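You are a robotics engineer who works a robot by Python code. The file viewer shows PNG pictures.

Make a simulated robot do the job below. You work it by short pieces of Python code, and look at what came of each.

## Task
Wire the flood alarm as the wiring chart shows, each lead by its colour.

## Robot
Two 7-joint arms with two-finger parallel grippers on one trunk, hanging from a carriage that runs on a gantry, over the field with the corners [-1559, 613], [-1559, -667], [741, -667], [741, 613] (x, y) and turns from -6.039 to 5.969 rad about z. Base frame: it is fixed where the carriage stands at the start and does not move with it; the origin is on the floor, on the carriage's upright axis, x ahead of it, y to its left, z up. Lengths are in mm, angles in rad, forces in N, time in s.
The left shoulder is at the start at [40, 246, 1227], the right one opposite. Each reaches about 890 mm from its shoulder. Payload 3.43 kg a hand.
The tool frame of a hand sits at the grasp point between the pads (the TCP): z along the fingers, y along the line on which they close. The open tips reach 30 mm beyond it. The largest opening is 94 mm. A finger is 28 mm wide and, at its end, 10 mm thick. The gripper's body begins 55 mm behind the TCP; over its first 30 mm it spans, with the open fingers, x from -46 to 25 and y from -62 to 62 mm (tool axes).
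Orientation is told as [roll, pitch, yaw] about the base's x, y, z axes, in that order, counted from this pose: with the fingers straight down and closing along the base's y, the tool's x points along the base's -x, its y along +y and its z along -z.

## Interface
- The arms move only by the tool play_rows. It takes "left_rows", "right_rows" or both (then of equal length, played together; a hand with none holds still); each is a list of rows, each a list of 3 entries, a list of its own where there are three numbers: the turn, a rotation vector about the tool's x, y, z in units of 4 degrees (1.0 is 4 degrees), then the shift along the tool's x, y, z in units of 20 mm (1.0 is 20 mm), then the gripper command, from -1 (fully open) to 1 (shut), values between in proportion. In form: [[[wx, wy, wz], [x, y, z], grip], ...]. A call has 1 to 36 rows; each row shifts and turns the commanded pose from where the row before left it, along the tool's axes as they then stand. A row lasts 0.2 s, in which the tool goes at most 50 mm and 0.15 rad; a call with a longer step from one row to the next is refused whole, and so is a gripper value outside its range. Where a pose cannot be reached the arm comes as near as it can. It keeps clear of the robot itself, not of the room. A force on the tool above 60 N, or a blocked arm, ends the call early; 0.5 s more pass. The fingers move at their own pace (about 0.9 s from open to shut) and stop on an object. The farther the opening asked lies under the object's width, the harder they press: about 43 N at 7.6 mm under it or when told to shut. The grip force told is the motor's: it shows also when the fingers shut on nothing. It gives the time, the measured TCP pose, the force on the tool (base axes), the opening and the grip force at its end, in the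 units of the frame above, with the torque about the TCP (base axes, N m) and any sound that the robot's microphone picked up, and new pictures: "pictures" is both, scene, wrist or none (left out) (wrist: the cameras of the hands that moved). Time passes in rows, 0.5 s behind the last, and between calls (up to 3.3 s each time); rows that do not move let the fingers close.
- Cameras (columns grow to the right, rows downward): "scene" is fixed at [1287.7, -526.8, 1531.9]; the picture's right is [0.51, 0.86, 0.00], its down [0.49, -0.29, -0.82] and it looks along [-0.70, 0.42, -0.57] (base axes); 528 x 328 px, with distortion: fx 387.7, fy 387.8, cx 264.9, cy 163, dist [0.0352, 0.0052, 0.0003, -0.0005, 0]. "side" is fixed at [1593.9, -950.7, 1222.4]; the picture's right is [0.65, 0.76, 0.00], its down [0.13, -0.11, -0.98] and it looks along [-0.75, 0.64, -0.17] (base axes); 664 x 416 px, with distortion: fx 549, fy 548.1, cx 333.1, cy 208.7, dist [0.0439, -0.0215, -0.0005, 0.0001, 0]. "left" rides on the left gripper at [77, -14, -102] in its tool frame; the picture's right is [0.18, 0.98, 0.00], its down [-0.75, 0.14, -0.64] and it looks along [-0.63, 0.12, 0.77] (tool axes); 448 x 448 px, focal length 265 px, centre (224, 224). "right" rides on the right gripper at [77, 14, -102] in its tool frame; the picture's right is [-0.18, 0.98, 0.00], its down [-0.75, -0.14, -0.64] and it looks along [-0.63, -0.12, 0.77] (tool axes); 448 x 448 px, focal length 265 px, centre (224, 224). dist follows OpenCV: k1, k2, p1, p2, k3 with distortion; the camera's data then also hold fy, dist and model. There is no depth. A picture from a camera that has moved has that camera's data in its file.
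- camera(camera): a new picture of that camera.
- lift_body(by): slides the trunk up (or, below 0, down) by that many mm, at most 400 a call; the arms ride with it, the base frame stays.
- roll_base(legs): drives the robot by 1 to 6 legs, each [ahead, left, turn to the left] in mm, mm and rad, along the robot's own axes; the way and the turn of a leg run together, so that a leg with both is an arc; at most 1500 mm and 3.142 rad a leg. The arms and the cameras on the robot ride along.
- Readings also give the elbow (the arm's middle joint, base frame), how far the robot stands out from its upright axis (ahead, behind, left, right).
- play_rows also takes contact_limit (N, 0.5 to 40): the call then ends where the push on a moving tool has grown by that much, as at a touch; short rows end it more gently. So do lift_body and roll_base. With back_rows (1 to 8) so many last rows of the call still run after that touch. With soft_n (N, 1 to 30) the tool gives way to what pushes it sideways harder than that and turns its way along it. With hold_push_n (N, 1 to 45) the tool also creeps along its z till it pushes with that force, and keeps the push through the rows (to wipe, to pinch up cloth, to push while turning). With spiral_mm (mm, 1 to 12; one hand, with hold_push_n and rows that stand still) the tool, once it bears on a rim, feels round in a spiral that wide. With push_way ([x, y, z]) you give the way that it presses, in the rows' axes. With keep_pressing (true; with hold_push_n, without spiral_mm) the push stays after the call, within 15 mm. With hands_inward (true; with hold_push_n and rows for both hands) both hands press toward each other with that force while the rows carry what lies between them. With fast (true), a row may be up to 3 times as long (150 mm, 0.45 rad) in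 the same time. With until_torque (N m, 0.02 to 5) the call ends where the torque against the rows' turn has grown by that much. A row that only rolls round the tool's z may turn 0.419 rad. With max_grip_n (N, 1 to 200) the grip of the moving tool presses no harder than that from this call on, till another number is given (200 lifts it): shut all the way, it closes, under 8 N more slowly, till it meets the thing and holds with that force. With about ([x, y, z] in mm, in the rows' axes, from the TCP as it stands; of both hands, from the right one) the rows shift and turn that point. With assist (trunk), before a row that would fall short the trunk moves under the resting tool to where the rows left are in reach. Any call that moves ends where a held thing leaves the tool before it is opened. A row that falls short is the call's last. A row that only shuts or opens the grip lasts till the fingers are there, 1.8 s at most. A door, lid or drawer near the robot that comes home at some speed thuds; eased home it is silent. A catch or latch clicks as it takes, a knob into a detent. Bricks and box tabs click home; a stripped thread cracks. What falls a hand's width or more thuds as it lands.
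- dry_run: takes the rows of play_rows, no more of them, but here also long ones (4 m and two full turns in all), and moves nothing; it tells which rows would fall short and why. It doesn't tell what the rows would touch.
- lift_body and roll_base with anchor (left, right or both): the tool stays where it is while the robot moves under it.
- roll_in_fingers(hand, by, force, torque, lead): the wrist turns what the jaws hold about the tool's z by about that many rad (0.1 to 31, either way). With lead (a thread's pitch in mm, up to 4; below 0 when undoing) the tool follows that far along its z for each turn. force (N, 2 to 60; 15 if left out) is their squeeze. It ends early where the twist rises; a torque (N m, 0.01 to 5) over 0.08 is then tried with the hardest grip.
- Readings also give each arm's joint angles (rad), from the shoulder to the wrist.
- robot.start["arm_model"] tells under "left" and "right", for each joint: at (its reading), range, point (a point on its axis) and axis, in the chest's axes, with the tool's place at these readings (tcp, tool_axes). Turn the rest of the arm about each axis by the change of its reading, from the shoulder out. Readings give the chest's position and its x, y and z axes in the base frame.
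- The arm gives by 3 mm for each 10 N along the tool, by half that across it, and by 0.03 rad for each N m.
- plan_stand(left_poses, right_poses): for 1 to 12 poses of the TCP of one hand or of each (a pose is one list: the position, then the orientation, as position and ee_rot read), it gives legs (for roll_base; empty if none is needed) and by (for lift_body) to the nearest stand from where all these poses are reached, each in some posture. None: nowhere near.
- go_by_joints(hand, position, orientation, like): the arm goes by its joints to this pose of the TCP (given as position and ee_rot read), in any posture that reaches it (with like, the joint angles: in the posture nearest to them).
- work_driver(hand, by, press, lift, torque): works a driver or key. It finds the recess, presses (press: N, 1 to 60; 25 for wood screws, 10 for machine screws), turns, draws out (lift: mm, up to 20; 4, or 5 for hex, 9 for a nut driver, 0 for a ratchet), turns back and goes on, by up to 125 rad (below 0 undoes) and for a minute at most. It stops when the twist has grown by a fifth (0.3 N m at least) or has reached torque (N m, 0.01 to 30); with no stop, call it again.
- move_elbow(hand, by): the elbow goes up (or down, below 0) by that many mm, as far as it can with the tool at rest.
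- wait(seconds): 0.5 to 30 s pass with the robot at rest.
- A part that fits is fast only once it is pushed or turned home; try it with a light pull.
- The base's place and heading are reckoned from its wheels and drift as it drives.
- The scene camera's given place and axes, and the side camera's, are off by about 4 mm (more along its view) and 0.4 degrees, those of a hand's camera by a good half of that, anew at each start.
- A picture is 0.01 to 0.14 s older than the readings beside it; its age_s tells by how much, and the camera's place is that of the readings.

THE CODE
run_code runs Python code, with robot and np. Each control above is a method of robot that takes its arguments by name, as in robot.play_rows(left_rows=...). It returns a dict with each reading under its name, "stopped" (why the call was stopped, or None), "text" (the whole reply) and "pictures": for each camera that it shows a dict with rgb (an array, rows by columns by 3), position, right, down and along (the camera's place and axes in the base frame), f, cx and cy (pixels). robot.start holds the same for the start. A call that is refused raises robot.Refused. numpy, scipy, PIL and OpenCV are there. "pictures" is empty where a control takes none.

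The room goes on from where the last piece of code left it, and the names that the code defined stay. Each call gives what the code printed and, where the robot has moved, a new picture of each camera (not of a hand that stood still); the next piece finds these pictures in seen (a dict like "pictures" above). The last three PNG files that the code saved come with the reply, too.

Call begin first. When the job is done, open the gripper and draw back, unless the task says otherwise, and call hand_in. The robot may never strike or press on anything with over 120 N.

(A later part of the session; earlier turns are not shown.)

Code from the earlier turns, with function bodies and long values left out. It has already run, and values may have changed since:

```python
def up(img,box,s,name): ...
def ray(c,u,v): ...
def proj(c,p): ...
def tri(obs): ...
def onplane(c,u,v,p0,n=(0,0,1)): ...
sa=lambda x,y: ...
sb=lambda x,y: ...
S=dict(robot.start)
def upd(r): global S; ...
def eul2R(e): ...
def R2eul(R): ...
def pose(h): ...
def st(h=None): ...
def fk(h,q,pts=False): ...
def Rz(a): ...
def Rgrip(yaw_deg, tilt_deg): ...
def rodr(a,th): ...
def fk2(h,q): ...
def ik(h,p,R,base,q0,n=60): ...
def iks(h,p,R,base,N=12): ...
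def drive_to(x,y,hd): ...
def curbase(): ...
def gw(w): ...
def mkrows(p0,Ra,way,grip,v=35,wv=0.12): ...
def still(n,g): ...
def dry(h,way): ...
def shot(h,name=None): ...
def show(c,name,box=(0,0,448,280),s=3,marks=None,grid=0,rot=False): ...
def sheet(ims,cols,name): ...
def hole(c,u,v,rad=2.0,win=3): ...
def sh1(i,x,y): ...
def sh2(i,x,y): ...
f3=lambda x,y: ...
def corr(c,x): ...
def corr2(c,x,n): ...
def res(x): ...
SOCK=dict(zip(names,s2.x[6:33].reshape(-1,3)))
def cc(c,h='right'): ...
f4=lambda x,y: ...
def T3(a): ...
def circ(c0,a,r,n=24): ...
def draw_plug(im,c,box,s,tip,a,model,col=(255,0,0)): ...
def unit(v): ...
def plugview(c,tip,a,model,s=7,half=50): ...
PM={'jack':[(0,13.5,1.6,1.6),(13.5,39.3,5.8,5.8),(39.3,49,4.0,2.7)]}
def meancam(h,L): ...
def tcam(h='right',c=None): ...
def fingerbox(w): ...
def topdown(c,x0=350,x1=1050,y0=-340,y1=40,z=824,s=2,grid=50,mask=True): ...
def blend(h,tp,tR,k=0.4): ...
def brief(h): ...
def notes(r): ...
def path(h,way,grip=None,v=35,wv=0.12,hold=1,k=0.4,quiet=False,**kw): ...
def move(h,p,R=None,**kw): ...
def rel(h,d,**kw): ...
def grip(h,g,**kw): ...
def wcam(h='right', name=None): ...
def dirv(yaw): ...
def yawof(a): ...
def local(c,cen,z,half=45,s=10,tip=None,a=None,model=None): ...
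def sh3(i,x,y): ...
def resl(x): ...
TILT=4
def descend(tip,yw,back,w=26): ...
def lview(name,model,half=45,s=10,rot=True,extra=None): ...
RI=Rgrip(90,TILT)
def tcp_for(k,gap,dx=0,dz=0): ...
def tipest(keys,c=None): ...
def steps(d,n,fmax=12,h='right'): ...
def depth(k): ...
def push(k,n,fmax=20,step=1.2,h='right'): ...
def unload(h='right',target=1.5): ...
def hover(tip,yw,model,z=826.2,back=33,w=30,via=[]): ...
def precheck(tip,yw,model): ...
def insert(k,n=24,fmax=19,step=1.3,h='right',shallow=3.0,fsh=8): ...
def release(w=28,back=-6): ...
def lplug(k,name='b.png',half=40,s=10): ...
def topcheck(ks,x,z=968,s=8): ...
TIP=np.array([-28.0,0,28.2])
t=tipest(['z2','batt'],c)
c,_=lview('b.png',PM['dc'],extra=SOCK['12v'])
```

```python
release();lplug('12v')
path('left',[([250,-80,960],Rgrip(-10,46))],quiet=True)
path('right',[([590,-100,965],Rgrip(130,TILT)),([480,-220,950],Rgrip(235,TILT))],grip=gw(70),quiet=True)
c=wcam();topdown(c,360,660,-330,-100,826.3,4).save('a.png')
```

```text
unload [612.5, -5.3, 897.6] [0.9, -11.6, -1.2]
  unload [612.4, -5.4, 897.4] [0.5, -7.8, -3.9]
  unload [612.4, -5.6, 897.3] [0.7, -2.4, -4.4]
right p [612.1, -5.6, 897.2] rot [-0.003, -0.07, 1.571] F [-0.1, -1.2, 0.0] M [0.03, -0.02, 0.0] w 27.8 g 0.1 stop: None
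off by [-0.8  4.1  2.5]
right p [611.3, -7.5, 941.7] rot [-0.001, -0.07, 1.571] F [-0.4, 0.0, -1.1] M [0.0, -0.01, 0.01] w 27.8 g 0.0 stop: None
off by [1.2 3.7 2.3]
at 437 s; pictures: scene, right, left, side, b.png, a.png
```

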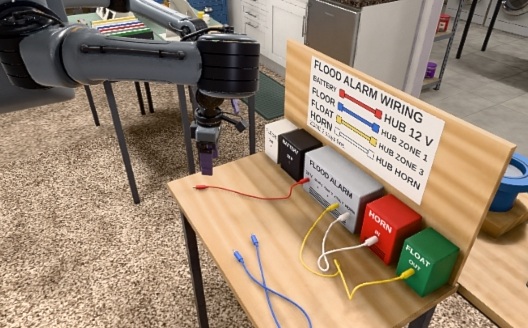

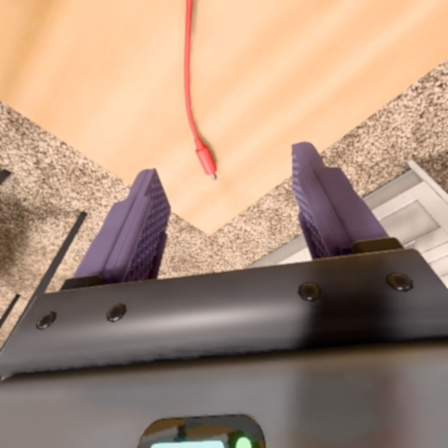

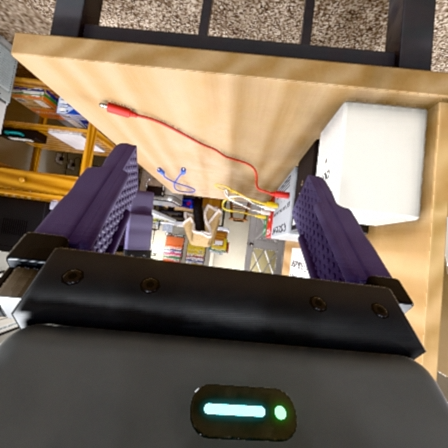

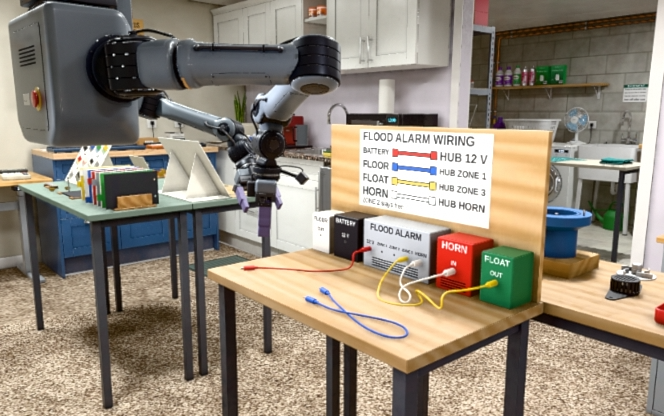

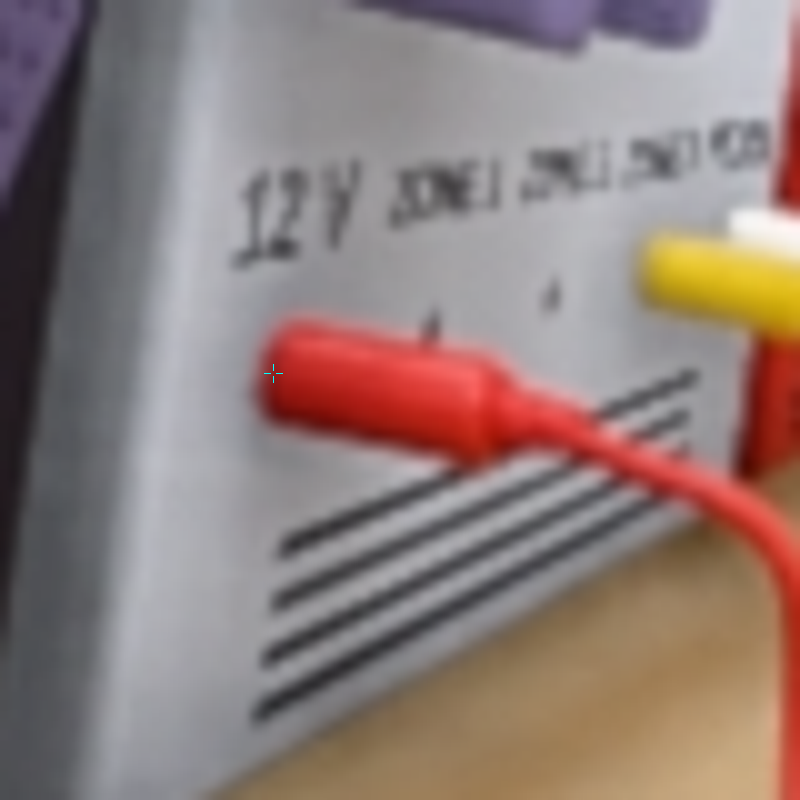

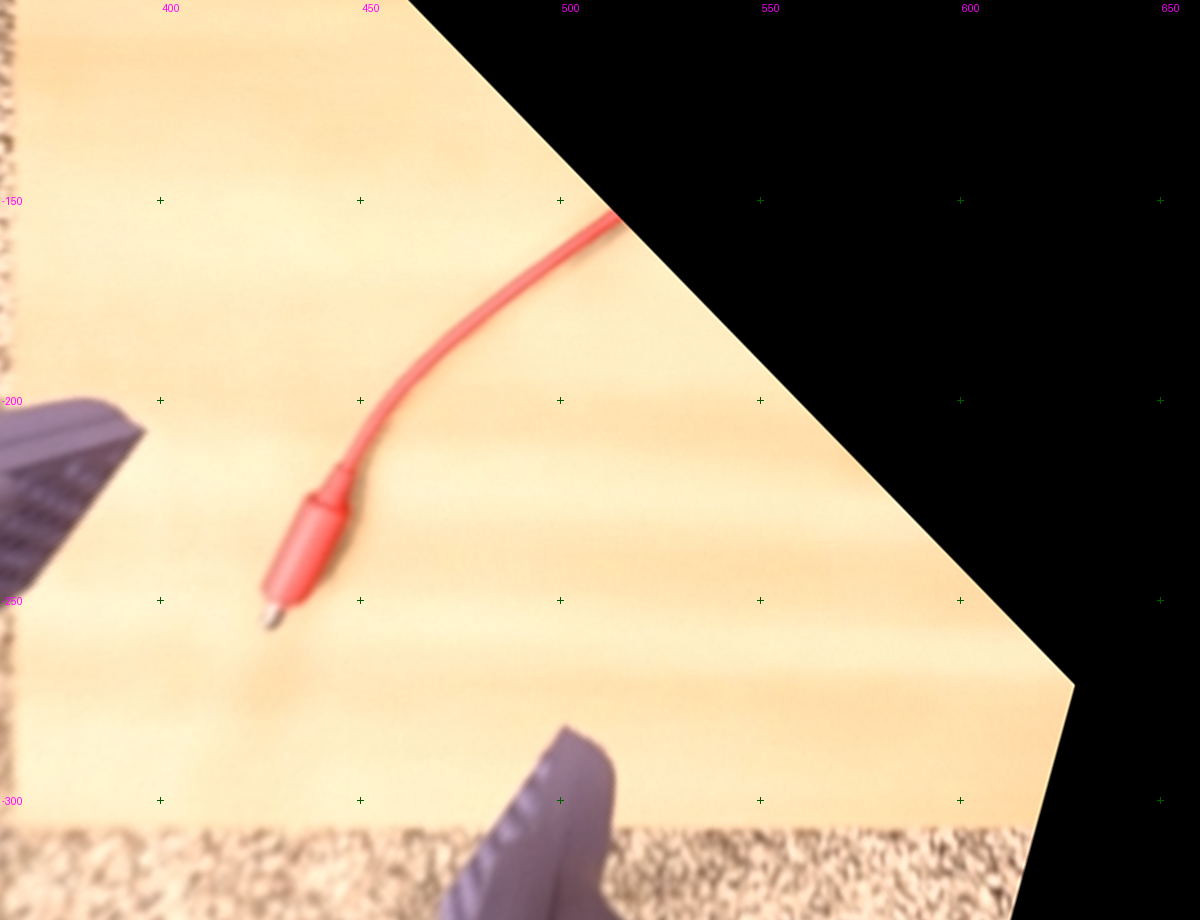

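```python
L=hover((427.3,-256),243.5,PM['dc'],z=826.3,back=29,w=30)
```

```text
right p [440.2, -228.9, 884.4] rot [-0.002, -0.074, -2.037] F [0.4, 0.1, 0.4] M [-0.02, -0.03, 0.02] w 29.8 g 0.1 stop: None
at 438 s; pictures: scene, right, side, a.png
```

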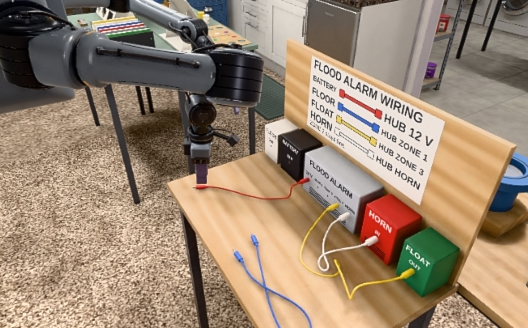

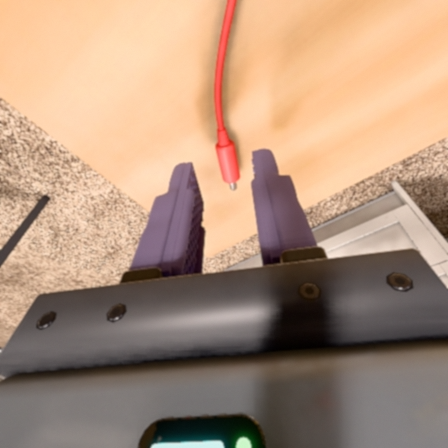

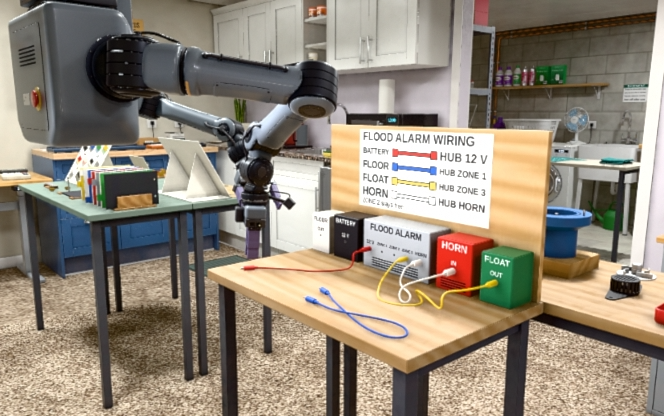

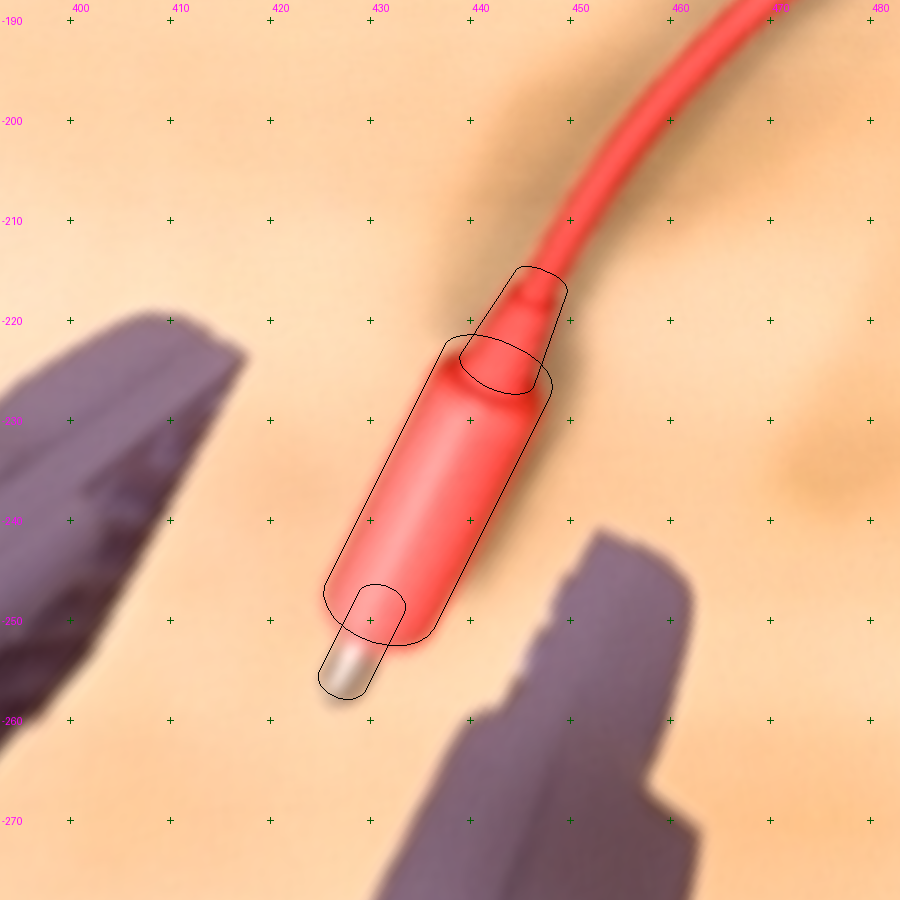

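```python
tip=np.array([427.1,-256.6,826.3]);yw=243.8
r=descend(tip,yw,8.7+20,w=26)
c,L=precheck(tip,yw,PM['dc'])
```

```text
right p [439.3, -229.8, 853.2] rot [-0.001, -0.075, -2.03] F [0.2, -0.5, 0.3] M [-0.01, 0.01, 0.01] w 25.5 g 0.0 stop: None
[ 439.42 -229.86  853.09] tip in tool [-27.34   0.84  28.92] axis [-1.    0.    0.07]
at 441 s; pictures: scene, right, side, a.png
```

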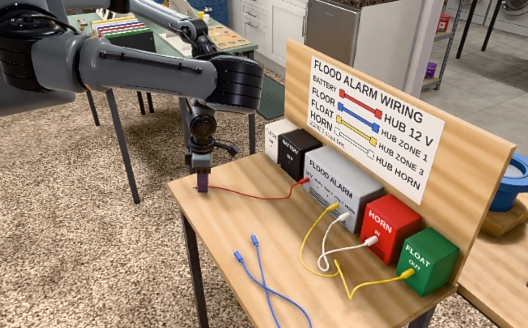

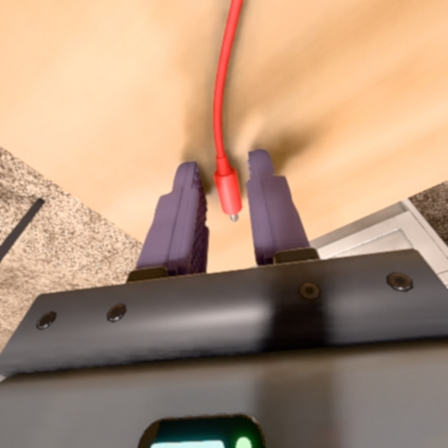

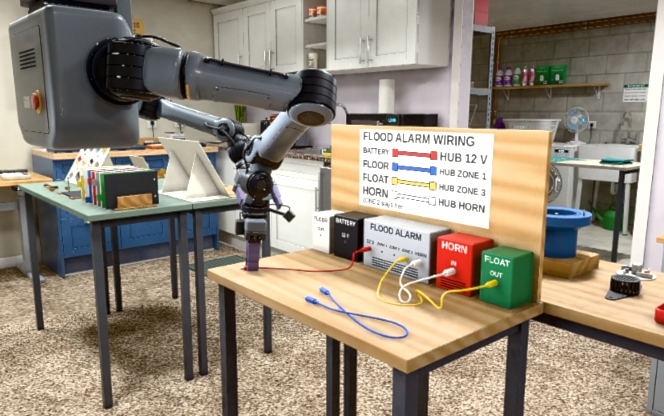

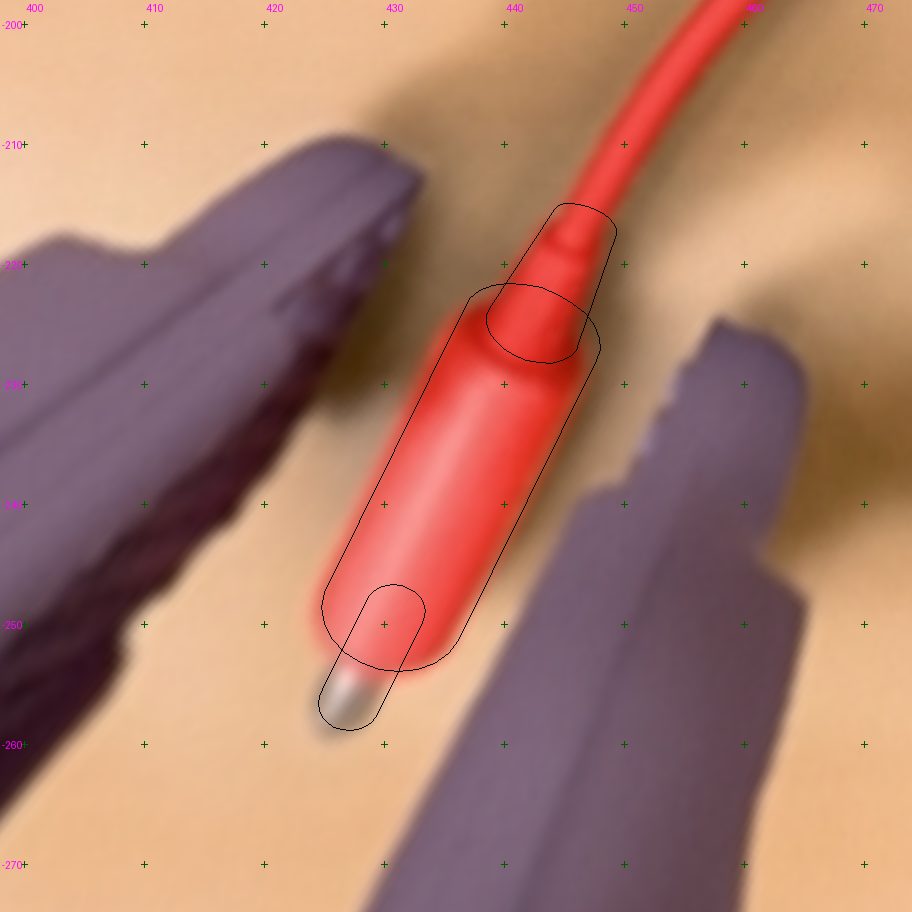

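```python
TIP=np.array([-28.0,0,28.6])
r=grip('right',1.0)
r=rel('right',[6,8,35],v=10,quiet=True)
way=[([460,-185,930],Rgrip(215,TILT)),([480,-115,940],Rgrip(150,TILT)),([505,-60,930],Rgrip(100,TILT)),(tcp_for('batt',18,0,8),RI),(tcp_for('batt',9),RI)]
r=path('right',way,v=12,wv=0.08,hold=2)
r=path('left',[([375,-75,925],Rgrip(10,51))],quiet=True)
rel('right',[0,1,0],hold=2)
c,_=lview('b.png',PM['dc'],extra=SOCK['batt'])
c=wcam();print(c['tcp']+c['R']@TIP-SOCK['batt'])
show(c,'a.png',(20,120,448,280),3,marks=proj(c,np.array(list(SOCK.values()))),grid=20)
```

```text
right p [439.3, -229.8, 853.1] rot [-0.001, -0.075, -2.03] F [0.3, -0.1, -0.2] M [-0.01, 0.02, -0.02] w 10.9 g 43.0 stop: None
right p [515.5, -20.6, 896.6] rot [-0.008, -0.071, 1.579] F [0.0, 0.0, -0.8] M [0.02, 0.01, 0.01] w 10.9 g 43.0 stop: None
right p [515.7, -18.7, 896.9] rot [-0.008, -0.071, 1.579] F [0.5, 0.8, -0.1] M [-0.01, 0.02, 0.01] w 10.9 g 42.8 stop: None
[-0.69 -7.29  0.53]
at 455 s; pictures: scene, right, left, side, b.png, a.png
```

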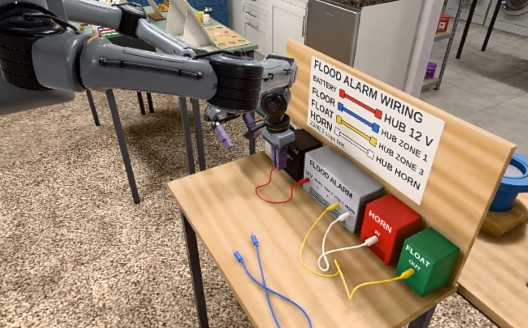

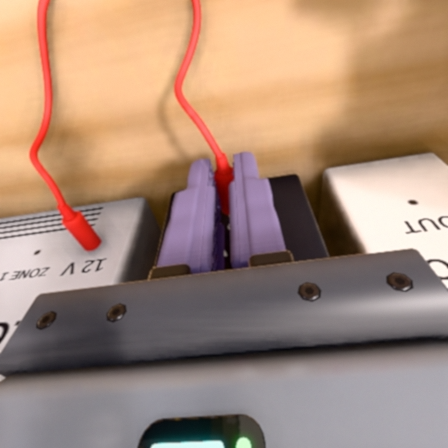

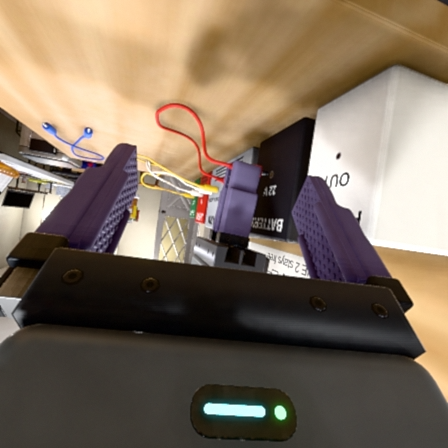

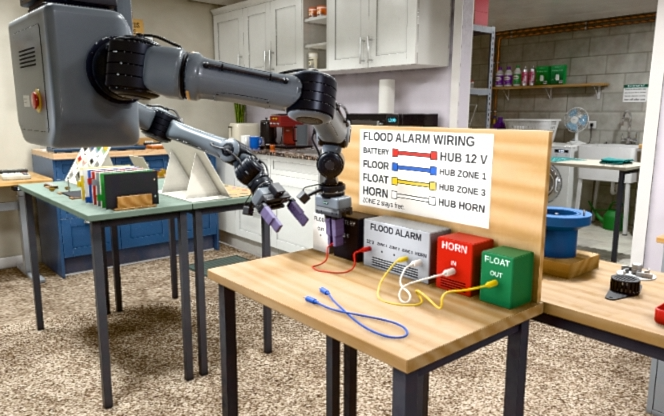

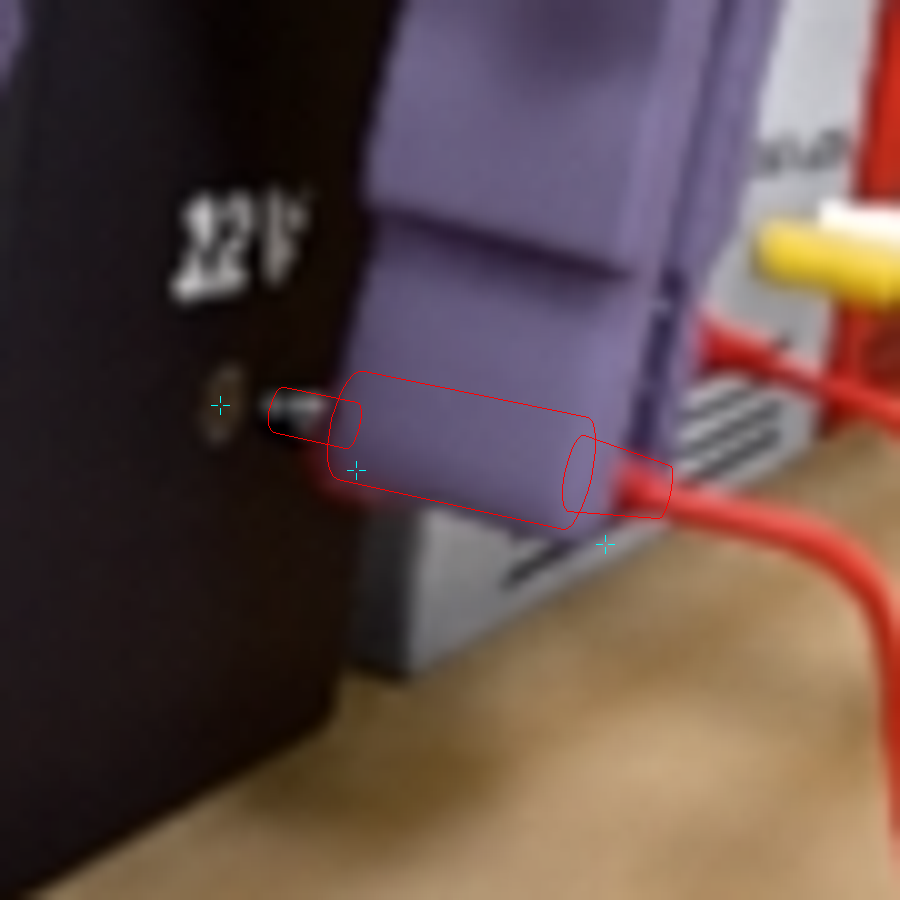

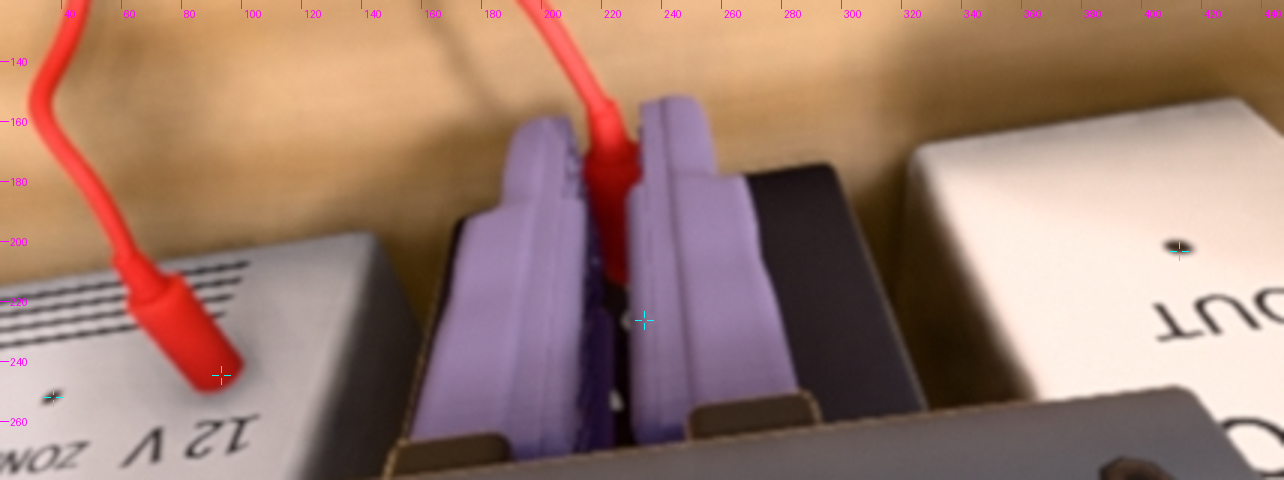

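```python
t=tipest(['z1','floor'],c);print(t-SOCK['batt'])
rel('right',[0.8,2.5,0.1],v=2,hold=1,quiet=True)
snap=insert('batt',n=26,step=1.1,fmax=18,shallow=0.5,fsh=8)
c,_=lview('b.png',PM['dc'],extra=SOCK['batt'])
```

```text
z1 [ 36.69 251.94] [ 0.56  0.   -0.14]
  floor [413.19 202.06] [-0.68  0.   -0.87]
[-0.63 -7.29  1.03]
0 [516.0, -15.0, 897.0] depth -3.4 [0.7 0.1 0.3] [-0.01, 0.01, 0.0] 10.9
1 [515.2, -14.8, 896.0] depth -3.2 [0.2 1.3 0.7] [0.0, 0.01, -0.02] 10.9
2 [515.5, -14.3, 896.8] depth -2.7 [ 0.6 -0.7  1.1] [0.01, -0.01, -0.02] 10.9
3 [516.2, -12.8, 896.5] depth -1.3 [ 0.4 -3.   0.4] [-0.07, 0.0, 0.0] 10.9
4 [515.5, -12.4, 896.4] depth -0.8 [ 1.5 -3.7 -0.4] [-0.12, -0.07, -0.05] 10.9
5 [516.9, -11.5, 896.9] depth 0.0 [ 1.  -3.7  1.4] [-0.04, -0.01, -0.05] 10.9
6 [516.9, -11.4, 896.9] depth 0.1 [ 0.8 -4.7  1.9] [-0.09, 0.02, -0.01] 10.9
7 [515.2, -11.4, 897.1] depth 0.1 [ 0.5 -4.5  1.3] [-0.06, 0.01, 0.0] 10.9
8 [515.2, -11.0, 897.1] depth 0.5 [ 1.2 -7.8  2.2] [-0.16, -0.05, 0.01] 10.9
9 [515.2, -10.9, 897.2] depth 0.5 [ 1.  -7.5  1.5] [-0.16, -0.02, -0.01] 10.9
10 [516.7, -8.7, 896.8] depth 2.7 [ 0.  -9.1  1.3] [-0.19, 0.01, 0.0] 10.9
11 [516.6, -8.4, 896.6] depth 2.8 [  0.2 -10.9   2.6] [-0.27, -0.02, -0.02] 10.9
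12 [516.4, -6.6, 897.3] depth 4.7 [-0.1 -8.8  0.9] [-0.22, 0.02, 0.02] 10.9
  >> heard: snap
13 [516.9, -5.7, 897.0] depth 5.6 [-1.1 -9.1  0.9] [-0.2, 0.04, 0.02] 10.9
14 [515.8, -4.7, 897.2] depth 6.6 [ -1.2 -10.    2.1] [-0.2, 0.03, 0.01] 10.9
15 [515.8, -4.6, 897.3] depth 6.7 [ -0.4 -11.6   2.4] [-0.24, 0.01, 0.01] 10.9
16 [515.8, -4.5, 897.3] depth 6.7 [ -0.4 -10.9  -0.1] [-0.27, -0.05, 0.01] 10.9
17 [515.8, -4.5, 897.4] depth 6.7 [ -0.2 -13.3   0.8] [-0.31, 0.0, 0.03] 10.9
18 [515.8, -4.4, 897.4] depth 6.7 [ -0.1 -16.6   3.5] [-0.34, 0.02, -0.03] 10.9
19 [515.8, -4.2, 897.5] depth 6.8 [ -0.3 -21.5   4.5] [-0.43, 0.04, 0.0] 10.9
at 473 s; pictures: scene, right, side, b.png
```

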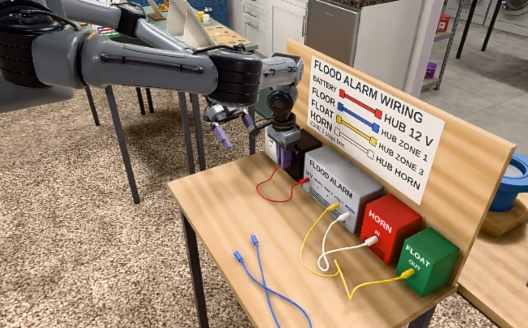

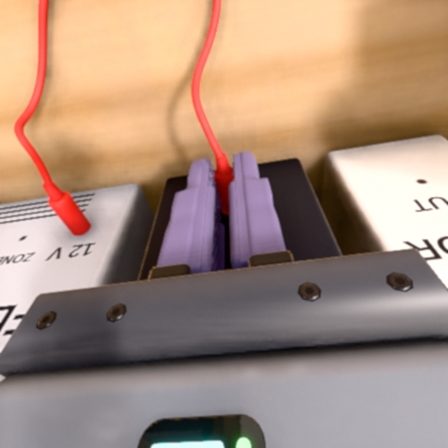

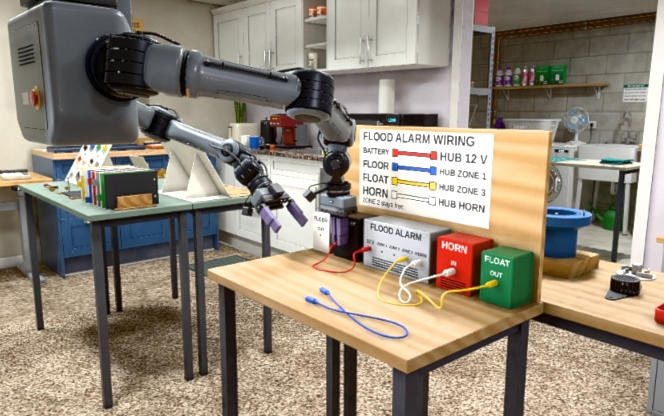

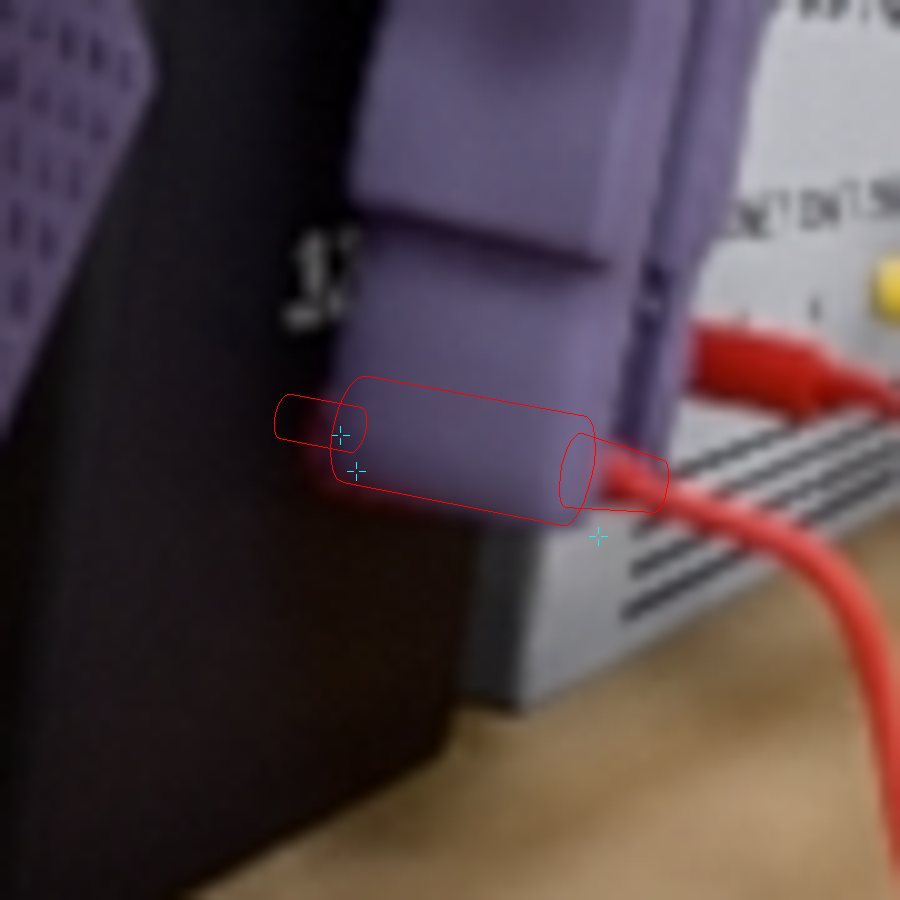

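```python
release();lplug('batt')
L=hover((694.5,-265),180,PM['jack'],z=826.2,back=33,w=30,via=[(np.array([540,-90,965.]),Rgrip(100,TILT)),(np.array([660,-200,950.]),Rgrip(160,TILT))])
```

```text
unload [515.8, -4.5, 897.3] [-0.1, -9.2, -2.1]
  unload [515.8, -4.6, 897.2] [-0.1, -8.0, -1.3]
  unload [515.7, -4.7, 897.1] [0.4, -2.9, -3.4]
right p [515.8, -4.8, 897.1] rot [0.002, -0.066, 1.577] F [-0.2, -0.3, 0.7] M [0.02, 0.0, -0.01] w 27.7 g 0.2 stop: None
off by [-0.7  2.6  3. ]
right p [515.1, -8.2, 942.1] rot [-0.004, -0.074, 1.576] F [0.1, 0.4, -0.9] M [0.0, -0.03, 0.01] w 27.7 g 0.1 stop: None
right p [729.2, -264.2, 883.5] rot [-0.001, -0.067, 3.137] F [0.2, 0.0, 0.0] M [0.05, -0.01, -0.01] w 29.9 g 0.1 stop: None
at 484 s; pictures: scene, right, side, b.png, a.png
```

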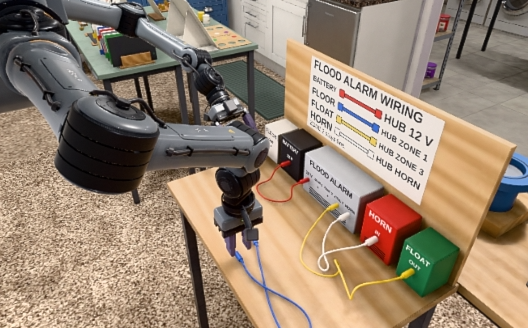

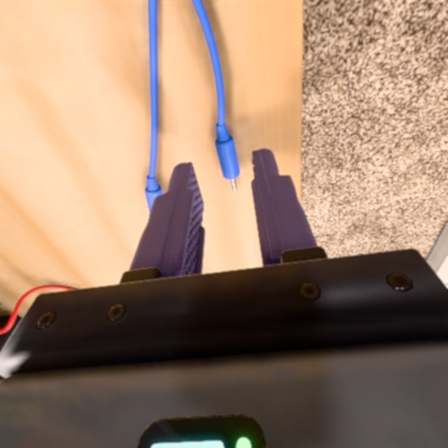

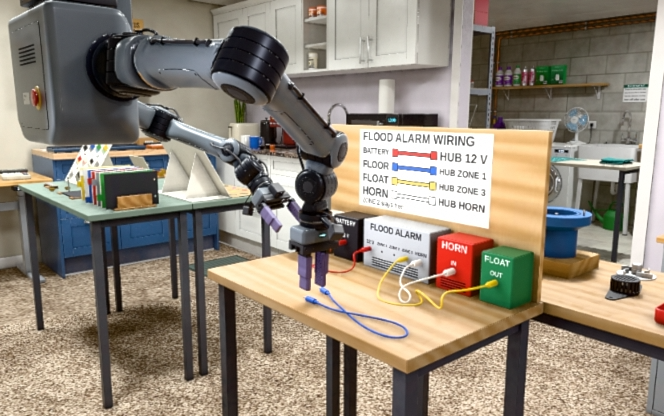

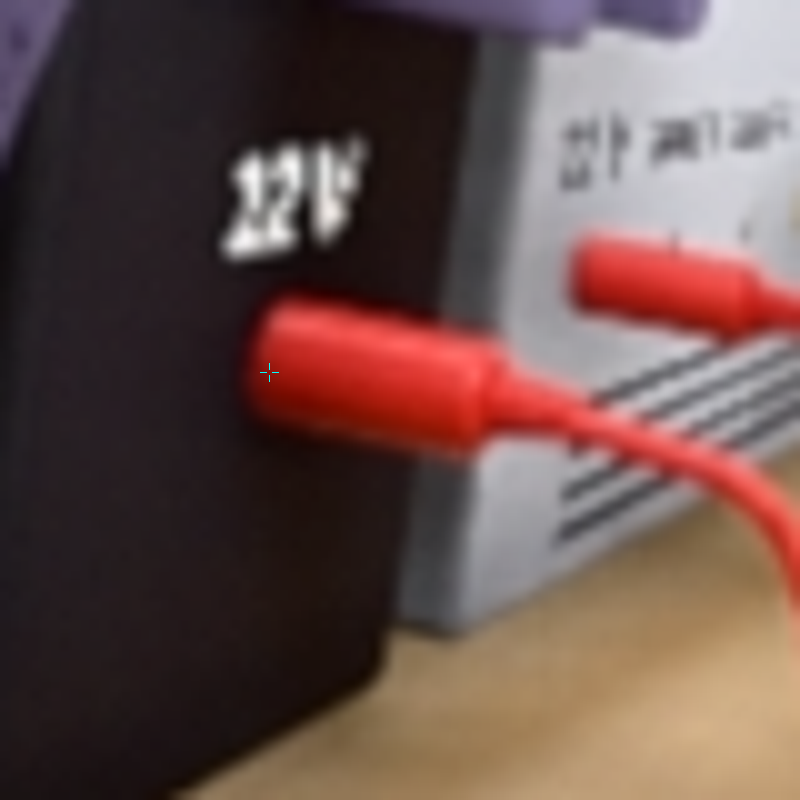

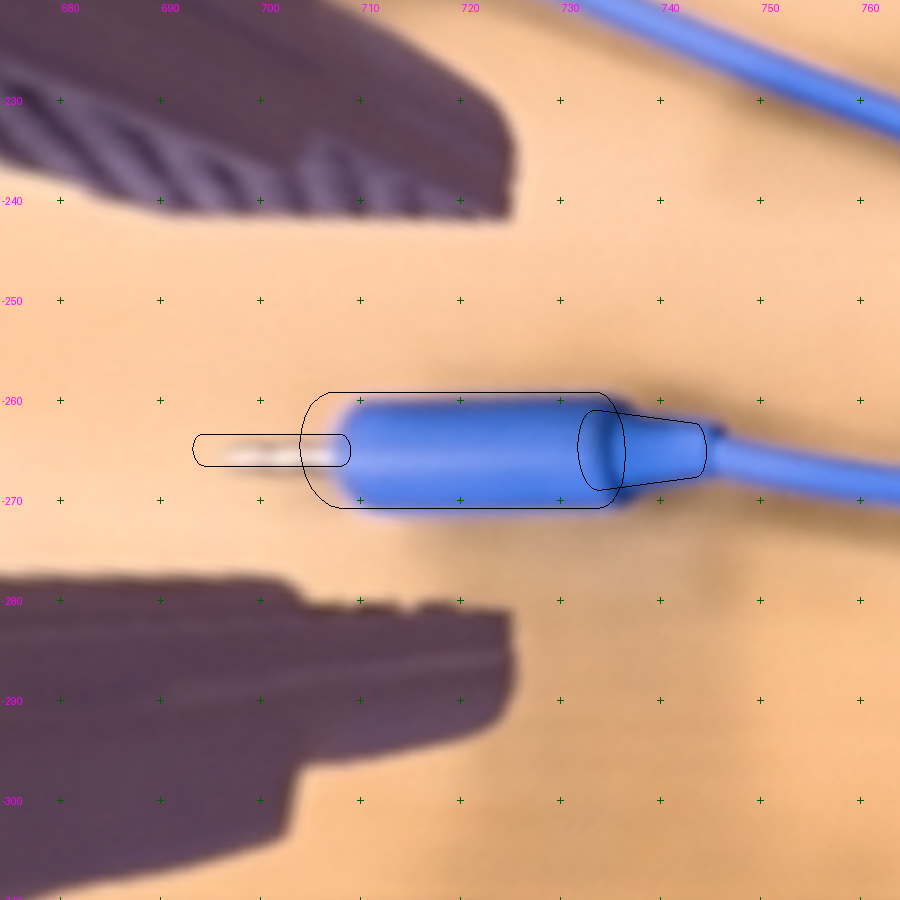

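```python
tip=np.array([697.3,-265.7,826.2]);yw=180.5
r=descend(tip,yw,33.8,w=26)
c,L=precheck(tip,yw,PM['jack'])
```

```text
right p [730.9, -265.4, 851.4] rot [-0.003, -0.067, -3.13] F [0.2, -0.2, -0.1] M [0.02, 0.0, -0.01] w 25.8 g 0.0 stop: None
[ 731.85 -265.03  852.  ] tip in tool [-32.75   0.36  28.06] axis [-1.   -0.    0.07]
at 487 s; pictures: scene, right, side, a.png
```

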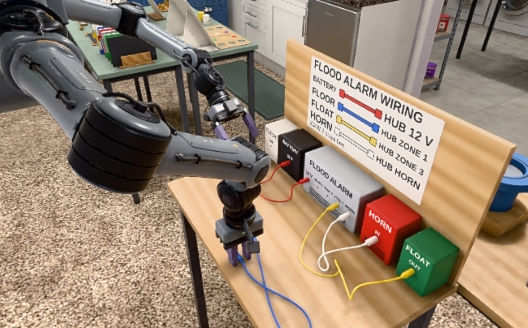

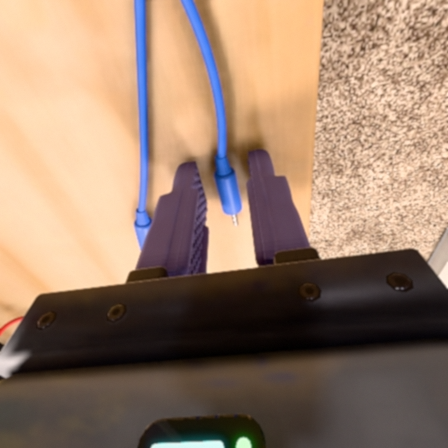

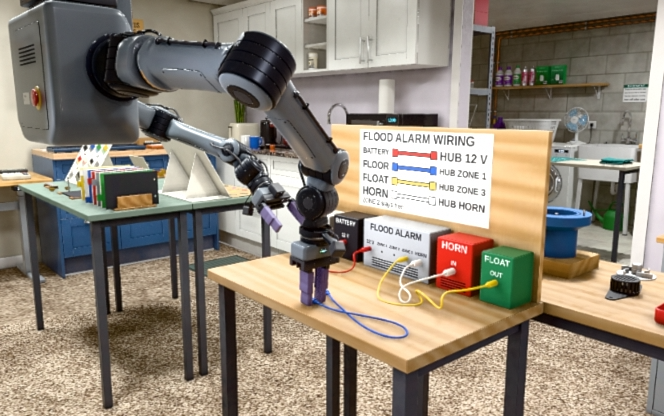

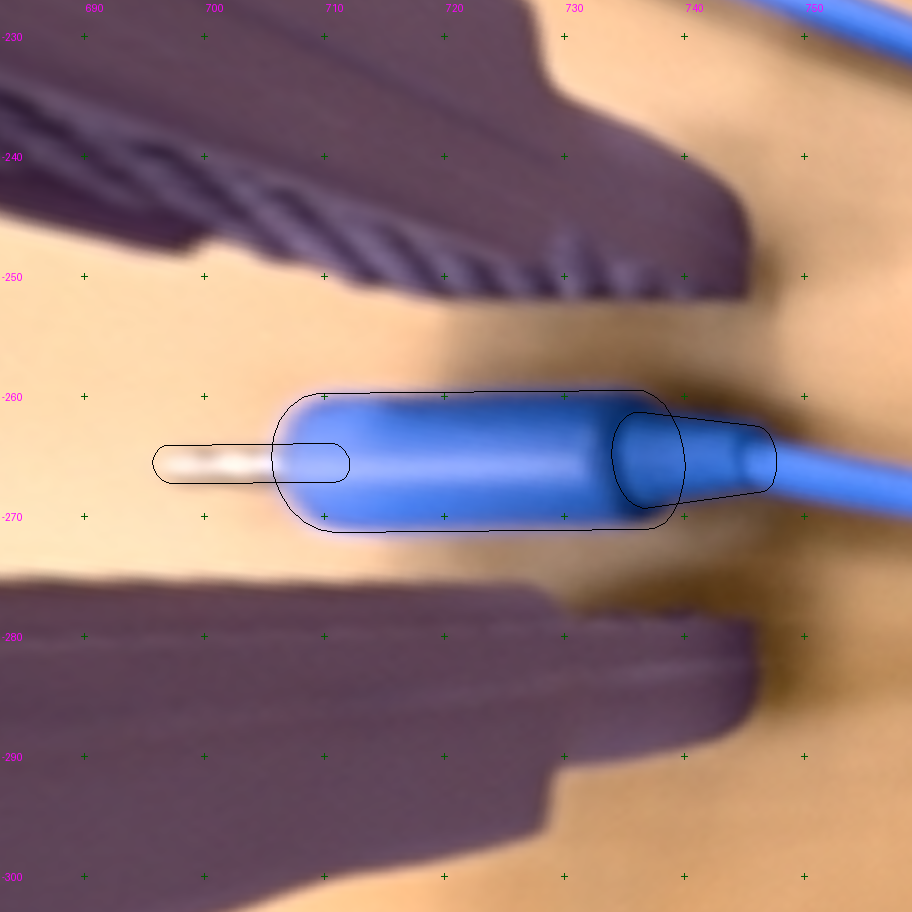

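```python
TIP=np.array([-32.6,0,28.2])
r=grip('right',1.0)
r=rel('right',[0,3,45],v=10,quiet=True)
way=[([705,-190,925],Rgrip(155,TILT)),([665,-90,935],Rgrip(110,TILT)),(tcp_for('z1',20,0,25),RI),(tcp_for('z1',9),RI)]
r=path('right',way,v=12,wv=0.08,hold=2)
r=path('left',[([515,-75,945],Rgrip(10,48))],quiet=True)
rel('right',[0,1,0],hold=2)
c,_=lview('b.png',PM['jack'],extra=SOCK['z1'])
c=wcam();print(c['tcp']+c['R']@TIP-SOCK['z1'])
show(c,'a.png',(20,100,448,280),3,marks=proj(c,np.array(list(SOCK.values()))),grid=20)
```

```text
right p [730.9, -265.4, 851.4] rot [-0.003, -0.067, -3.13] F [-0.3, 0.3, 0.7] M [-0.01, -0.01, 0.02] w 10.5 g 42.7 stop: None
right p [653.7, -24.3, 896.2] rot [0.002, -0.066, 1.566] F [-0.3, 0.5, 0.5] M [0.02, 0.05, -0.02] w 10.5 g 42.5 stop: None
right p [653.7, -21.8, 894.9] rot [0.002, -0.066, 1.566] F [-0.4, 0.7, -0.3] M [-0.01, 0.01, -0.01] w 10.5 g 43.1 stop: None
[ 0.12 -6.76  0.03]
at 501 s; pictures: scene, right, left, side, b.png, a.png
```

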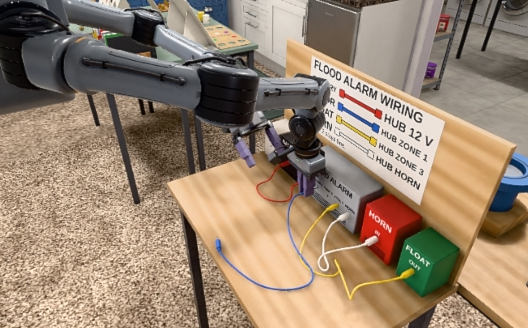

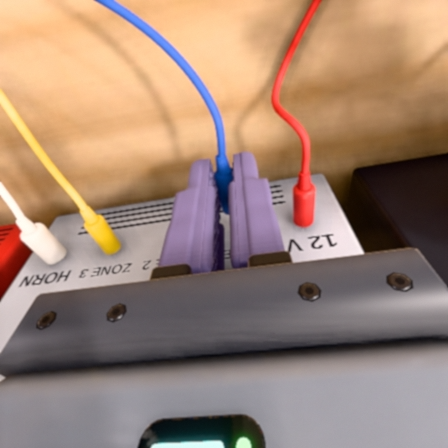

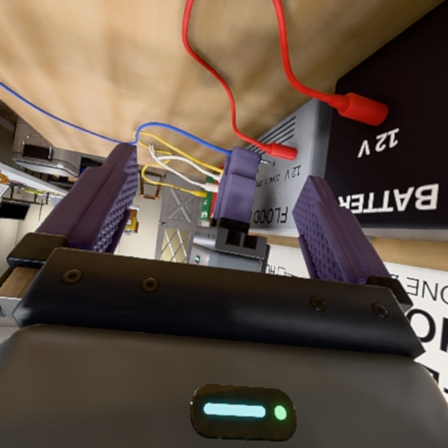

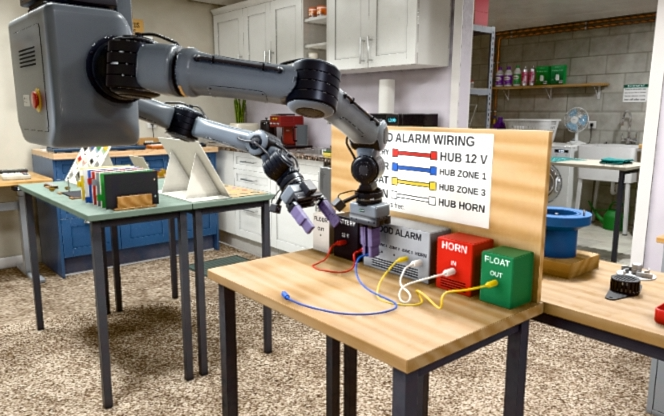

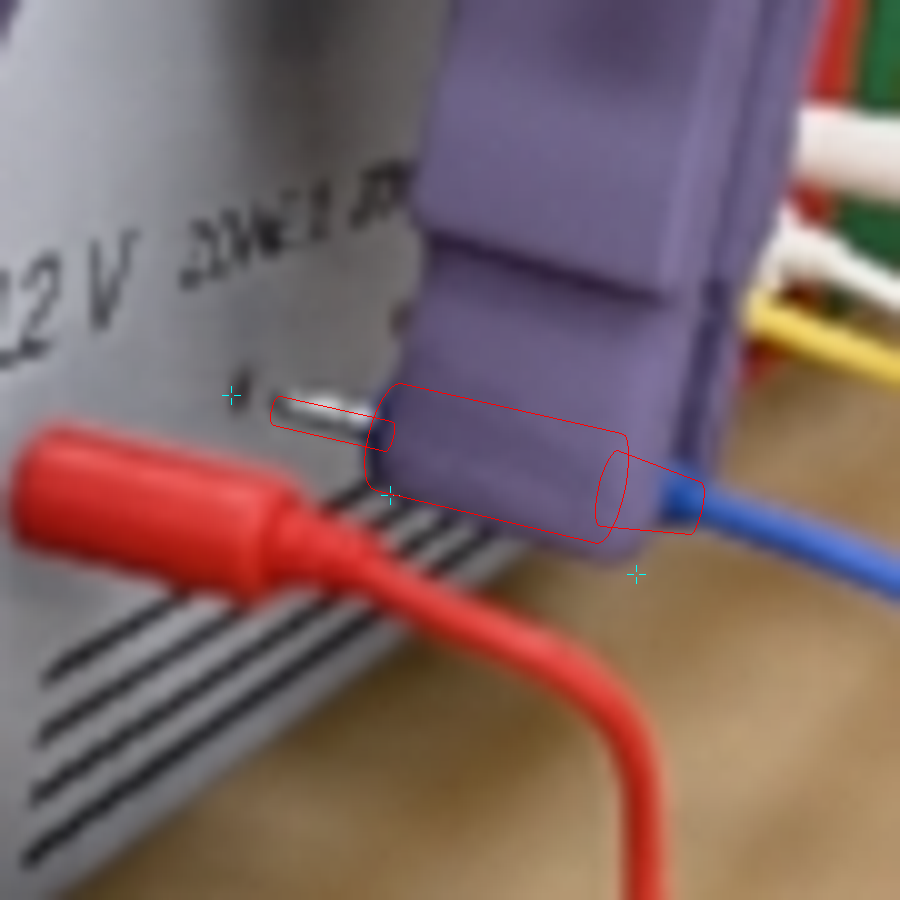

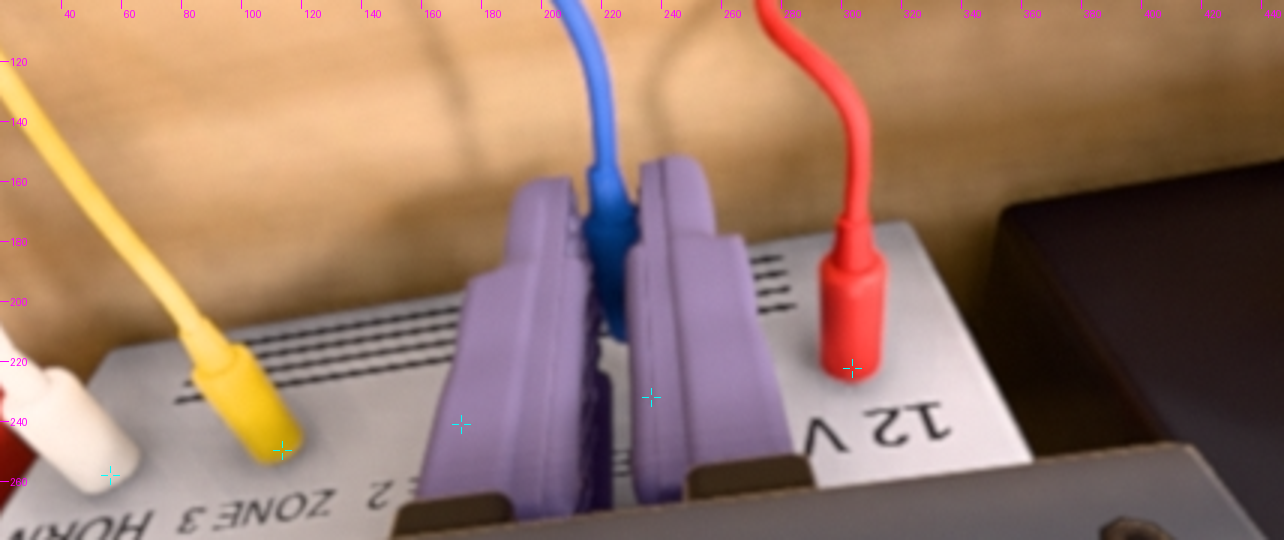

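```python
rel('right',[0,2.0,0],v=2,hold=1,quiet=True)
snap=insert('z1',n=28,step=1.3,fmax=19,shallow=1.5,fsh=8)
c,_=lview('b.png',PM['jack'],extra=SOCK['z1'])
```

```text
0 [653.2, -19.3, 895.8] depth -3.3 [-0.8 -0.2  0.4] [-0.04, 0.02, -0.01] 10.5
1 [654.3, -19.6, 895.8] depth -3.6 [-0.7 -0.3 -0.4] [-0.01, -0.02, 0.0] 10.5
2 [654.9, -17.9, 894.8] depth -1.9 [0.6 0.1 0.1] [0.0, -0.05, -0.02] 10.5
3 [654.3, -15.9, 896.9] depth 0.1 [ 1.  -2.2  2. ] [0.05, -0.01, -0.04] 10.5
4 [654.3, -15.5, 897.0] depth 0.4 [ 0.8 -3.   1.1] [-0.05, -0.01, 0.04] 10.5
5 [654.7, -13.9, 897.0] depth 2.1 [ 0.2 -4.   2.9] [0.02, 0.02, -0.01] 10.5
6 [653.6, -12.1, 896.9] depth 3.8 [ 1.4 -2.9  0.9] [-0.02, -0.02, 0.0] 10.5
7 [654.9, -12.0, 895.9] depth 3.9 [ 0.3 -2.9  1. ] [-0.06, -0.03, 0.0] 10.5
8 [654.9, -11.8, 896.7] depth 4.1 [ 0.  -5.6  1.6] [-0.05, 0.02, 0.01] 10.5
9 [654.6, -10.2, 896.6] depth 5.6 [ 0.7 -7.2  2.1] [-0.09, 0.01, -0.01] 10.5
10 [654.6, -10.0, 896.7] depth 5.7 [ 0.1 -6.9  1.4] [-0.13, -0.04, 0.04] 10.5
11 [653.6, -9.1, 896.0] depth 6.6 [-1.2 -8.5  1.4] [-0.17, 0.06, 0.03] 10.5
12 [654.8, -9.2, 897.7] depth 6.4 [ -0.5 -12.    2.5] [-0.2, 0.02, 0.02] 10.5
13 [654.8, -8.7, 897.7] depth 6.9 [ -0.9 -12.4   3.4] [-0.2, 0.04, 0.06] 10.5
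  >> heard: snap
14 [653.5, -5.9, 896.3] depth 9.8 [ 0.4 -8.8  2.2] [-0.19, -0.03, -0.01] 10.5
15 [654.7, -3.3, 896.7] depth 12.4 [  0.  -10.4   1.5] [-0.2, 0.02, -0.02] 10.5
16 [654.7, -3.2, 896.8] depth 12.4 [ -0.1 -10.6   0.7] [-0.22, 0.02, 0.03] 10.5
17 [654.7, -3.1, 896.9] depth 12.4 [ -0.8 -14.    1.7] [-0.27, 0.06, 0.01] 10.5
18 [654.8, -3.1, 897.0] depth 12.3 [ -2.4 -15.8   3.7] [-0.3, 0.01, 0.06] 10.5
19 [654.8, -3.0, 897.0] depth 12.4 [ -1.2 -19.1   3.7] [-0.29, 0.08, 0.02] 10.5
at 526 s; pictures: scene, right, side, b.png
```

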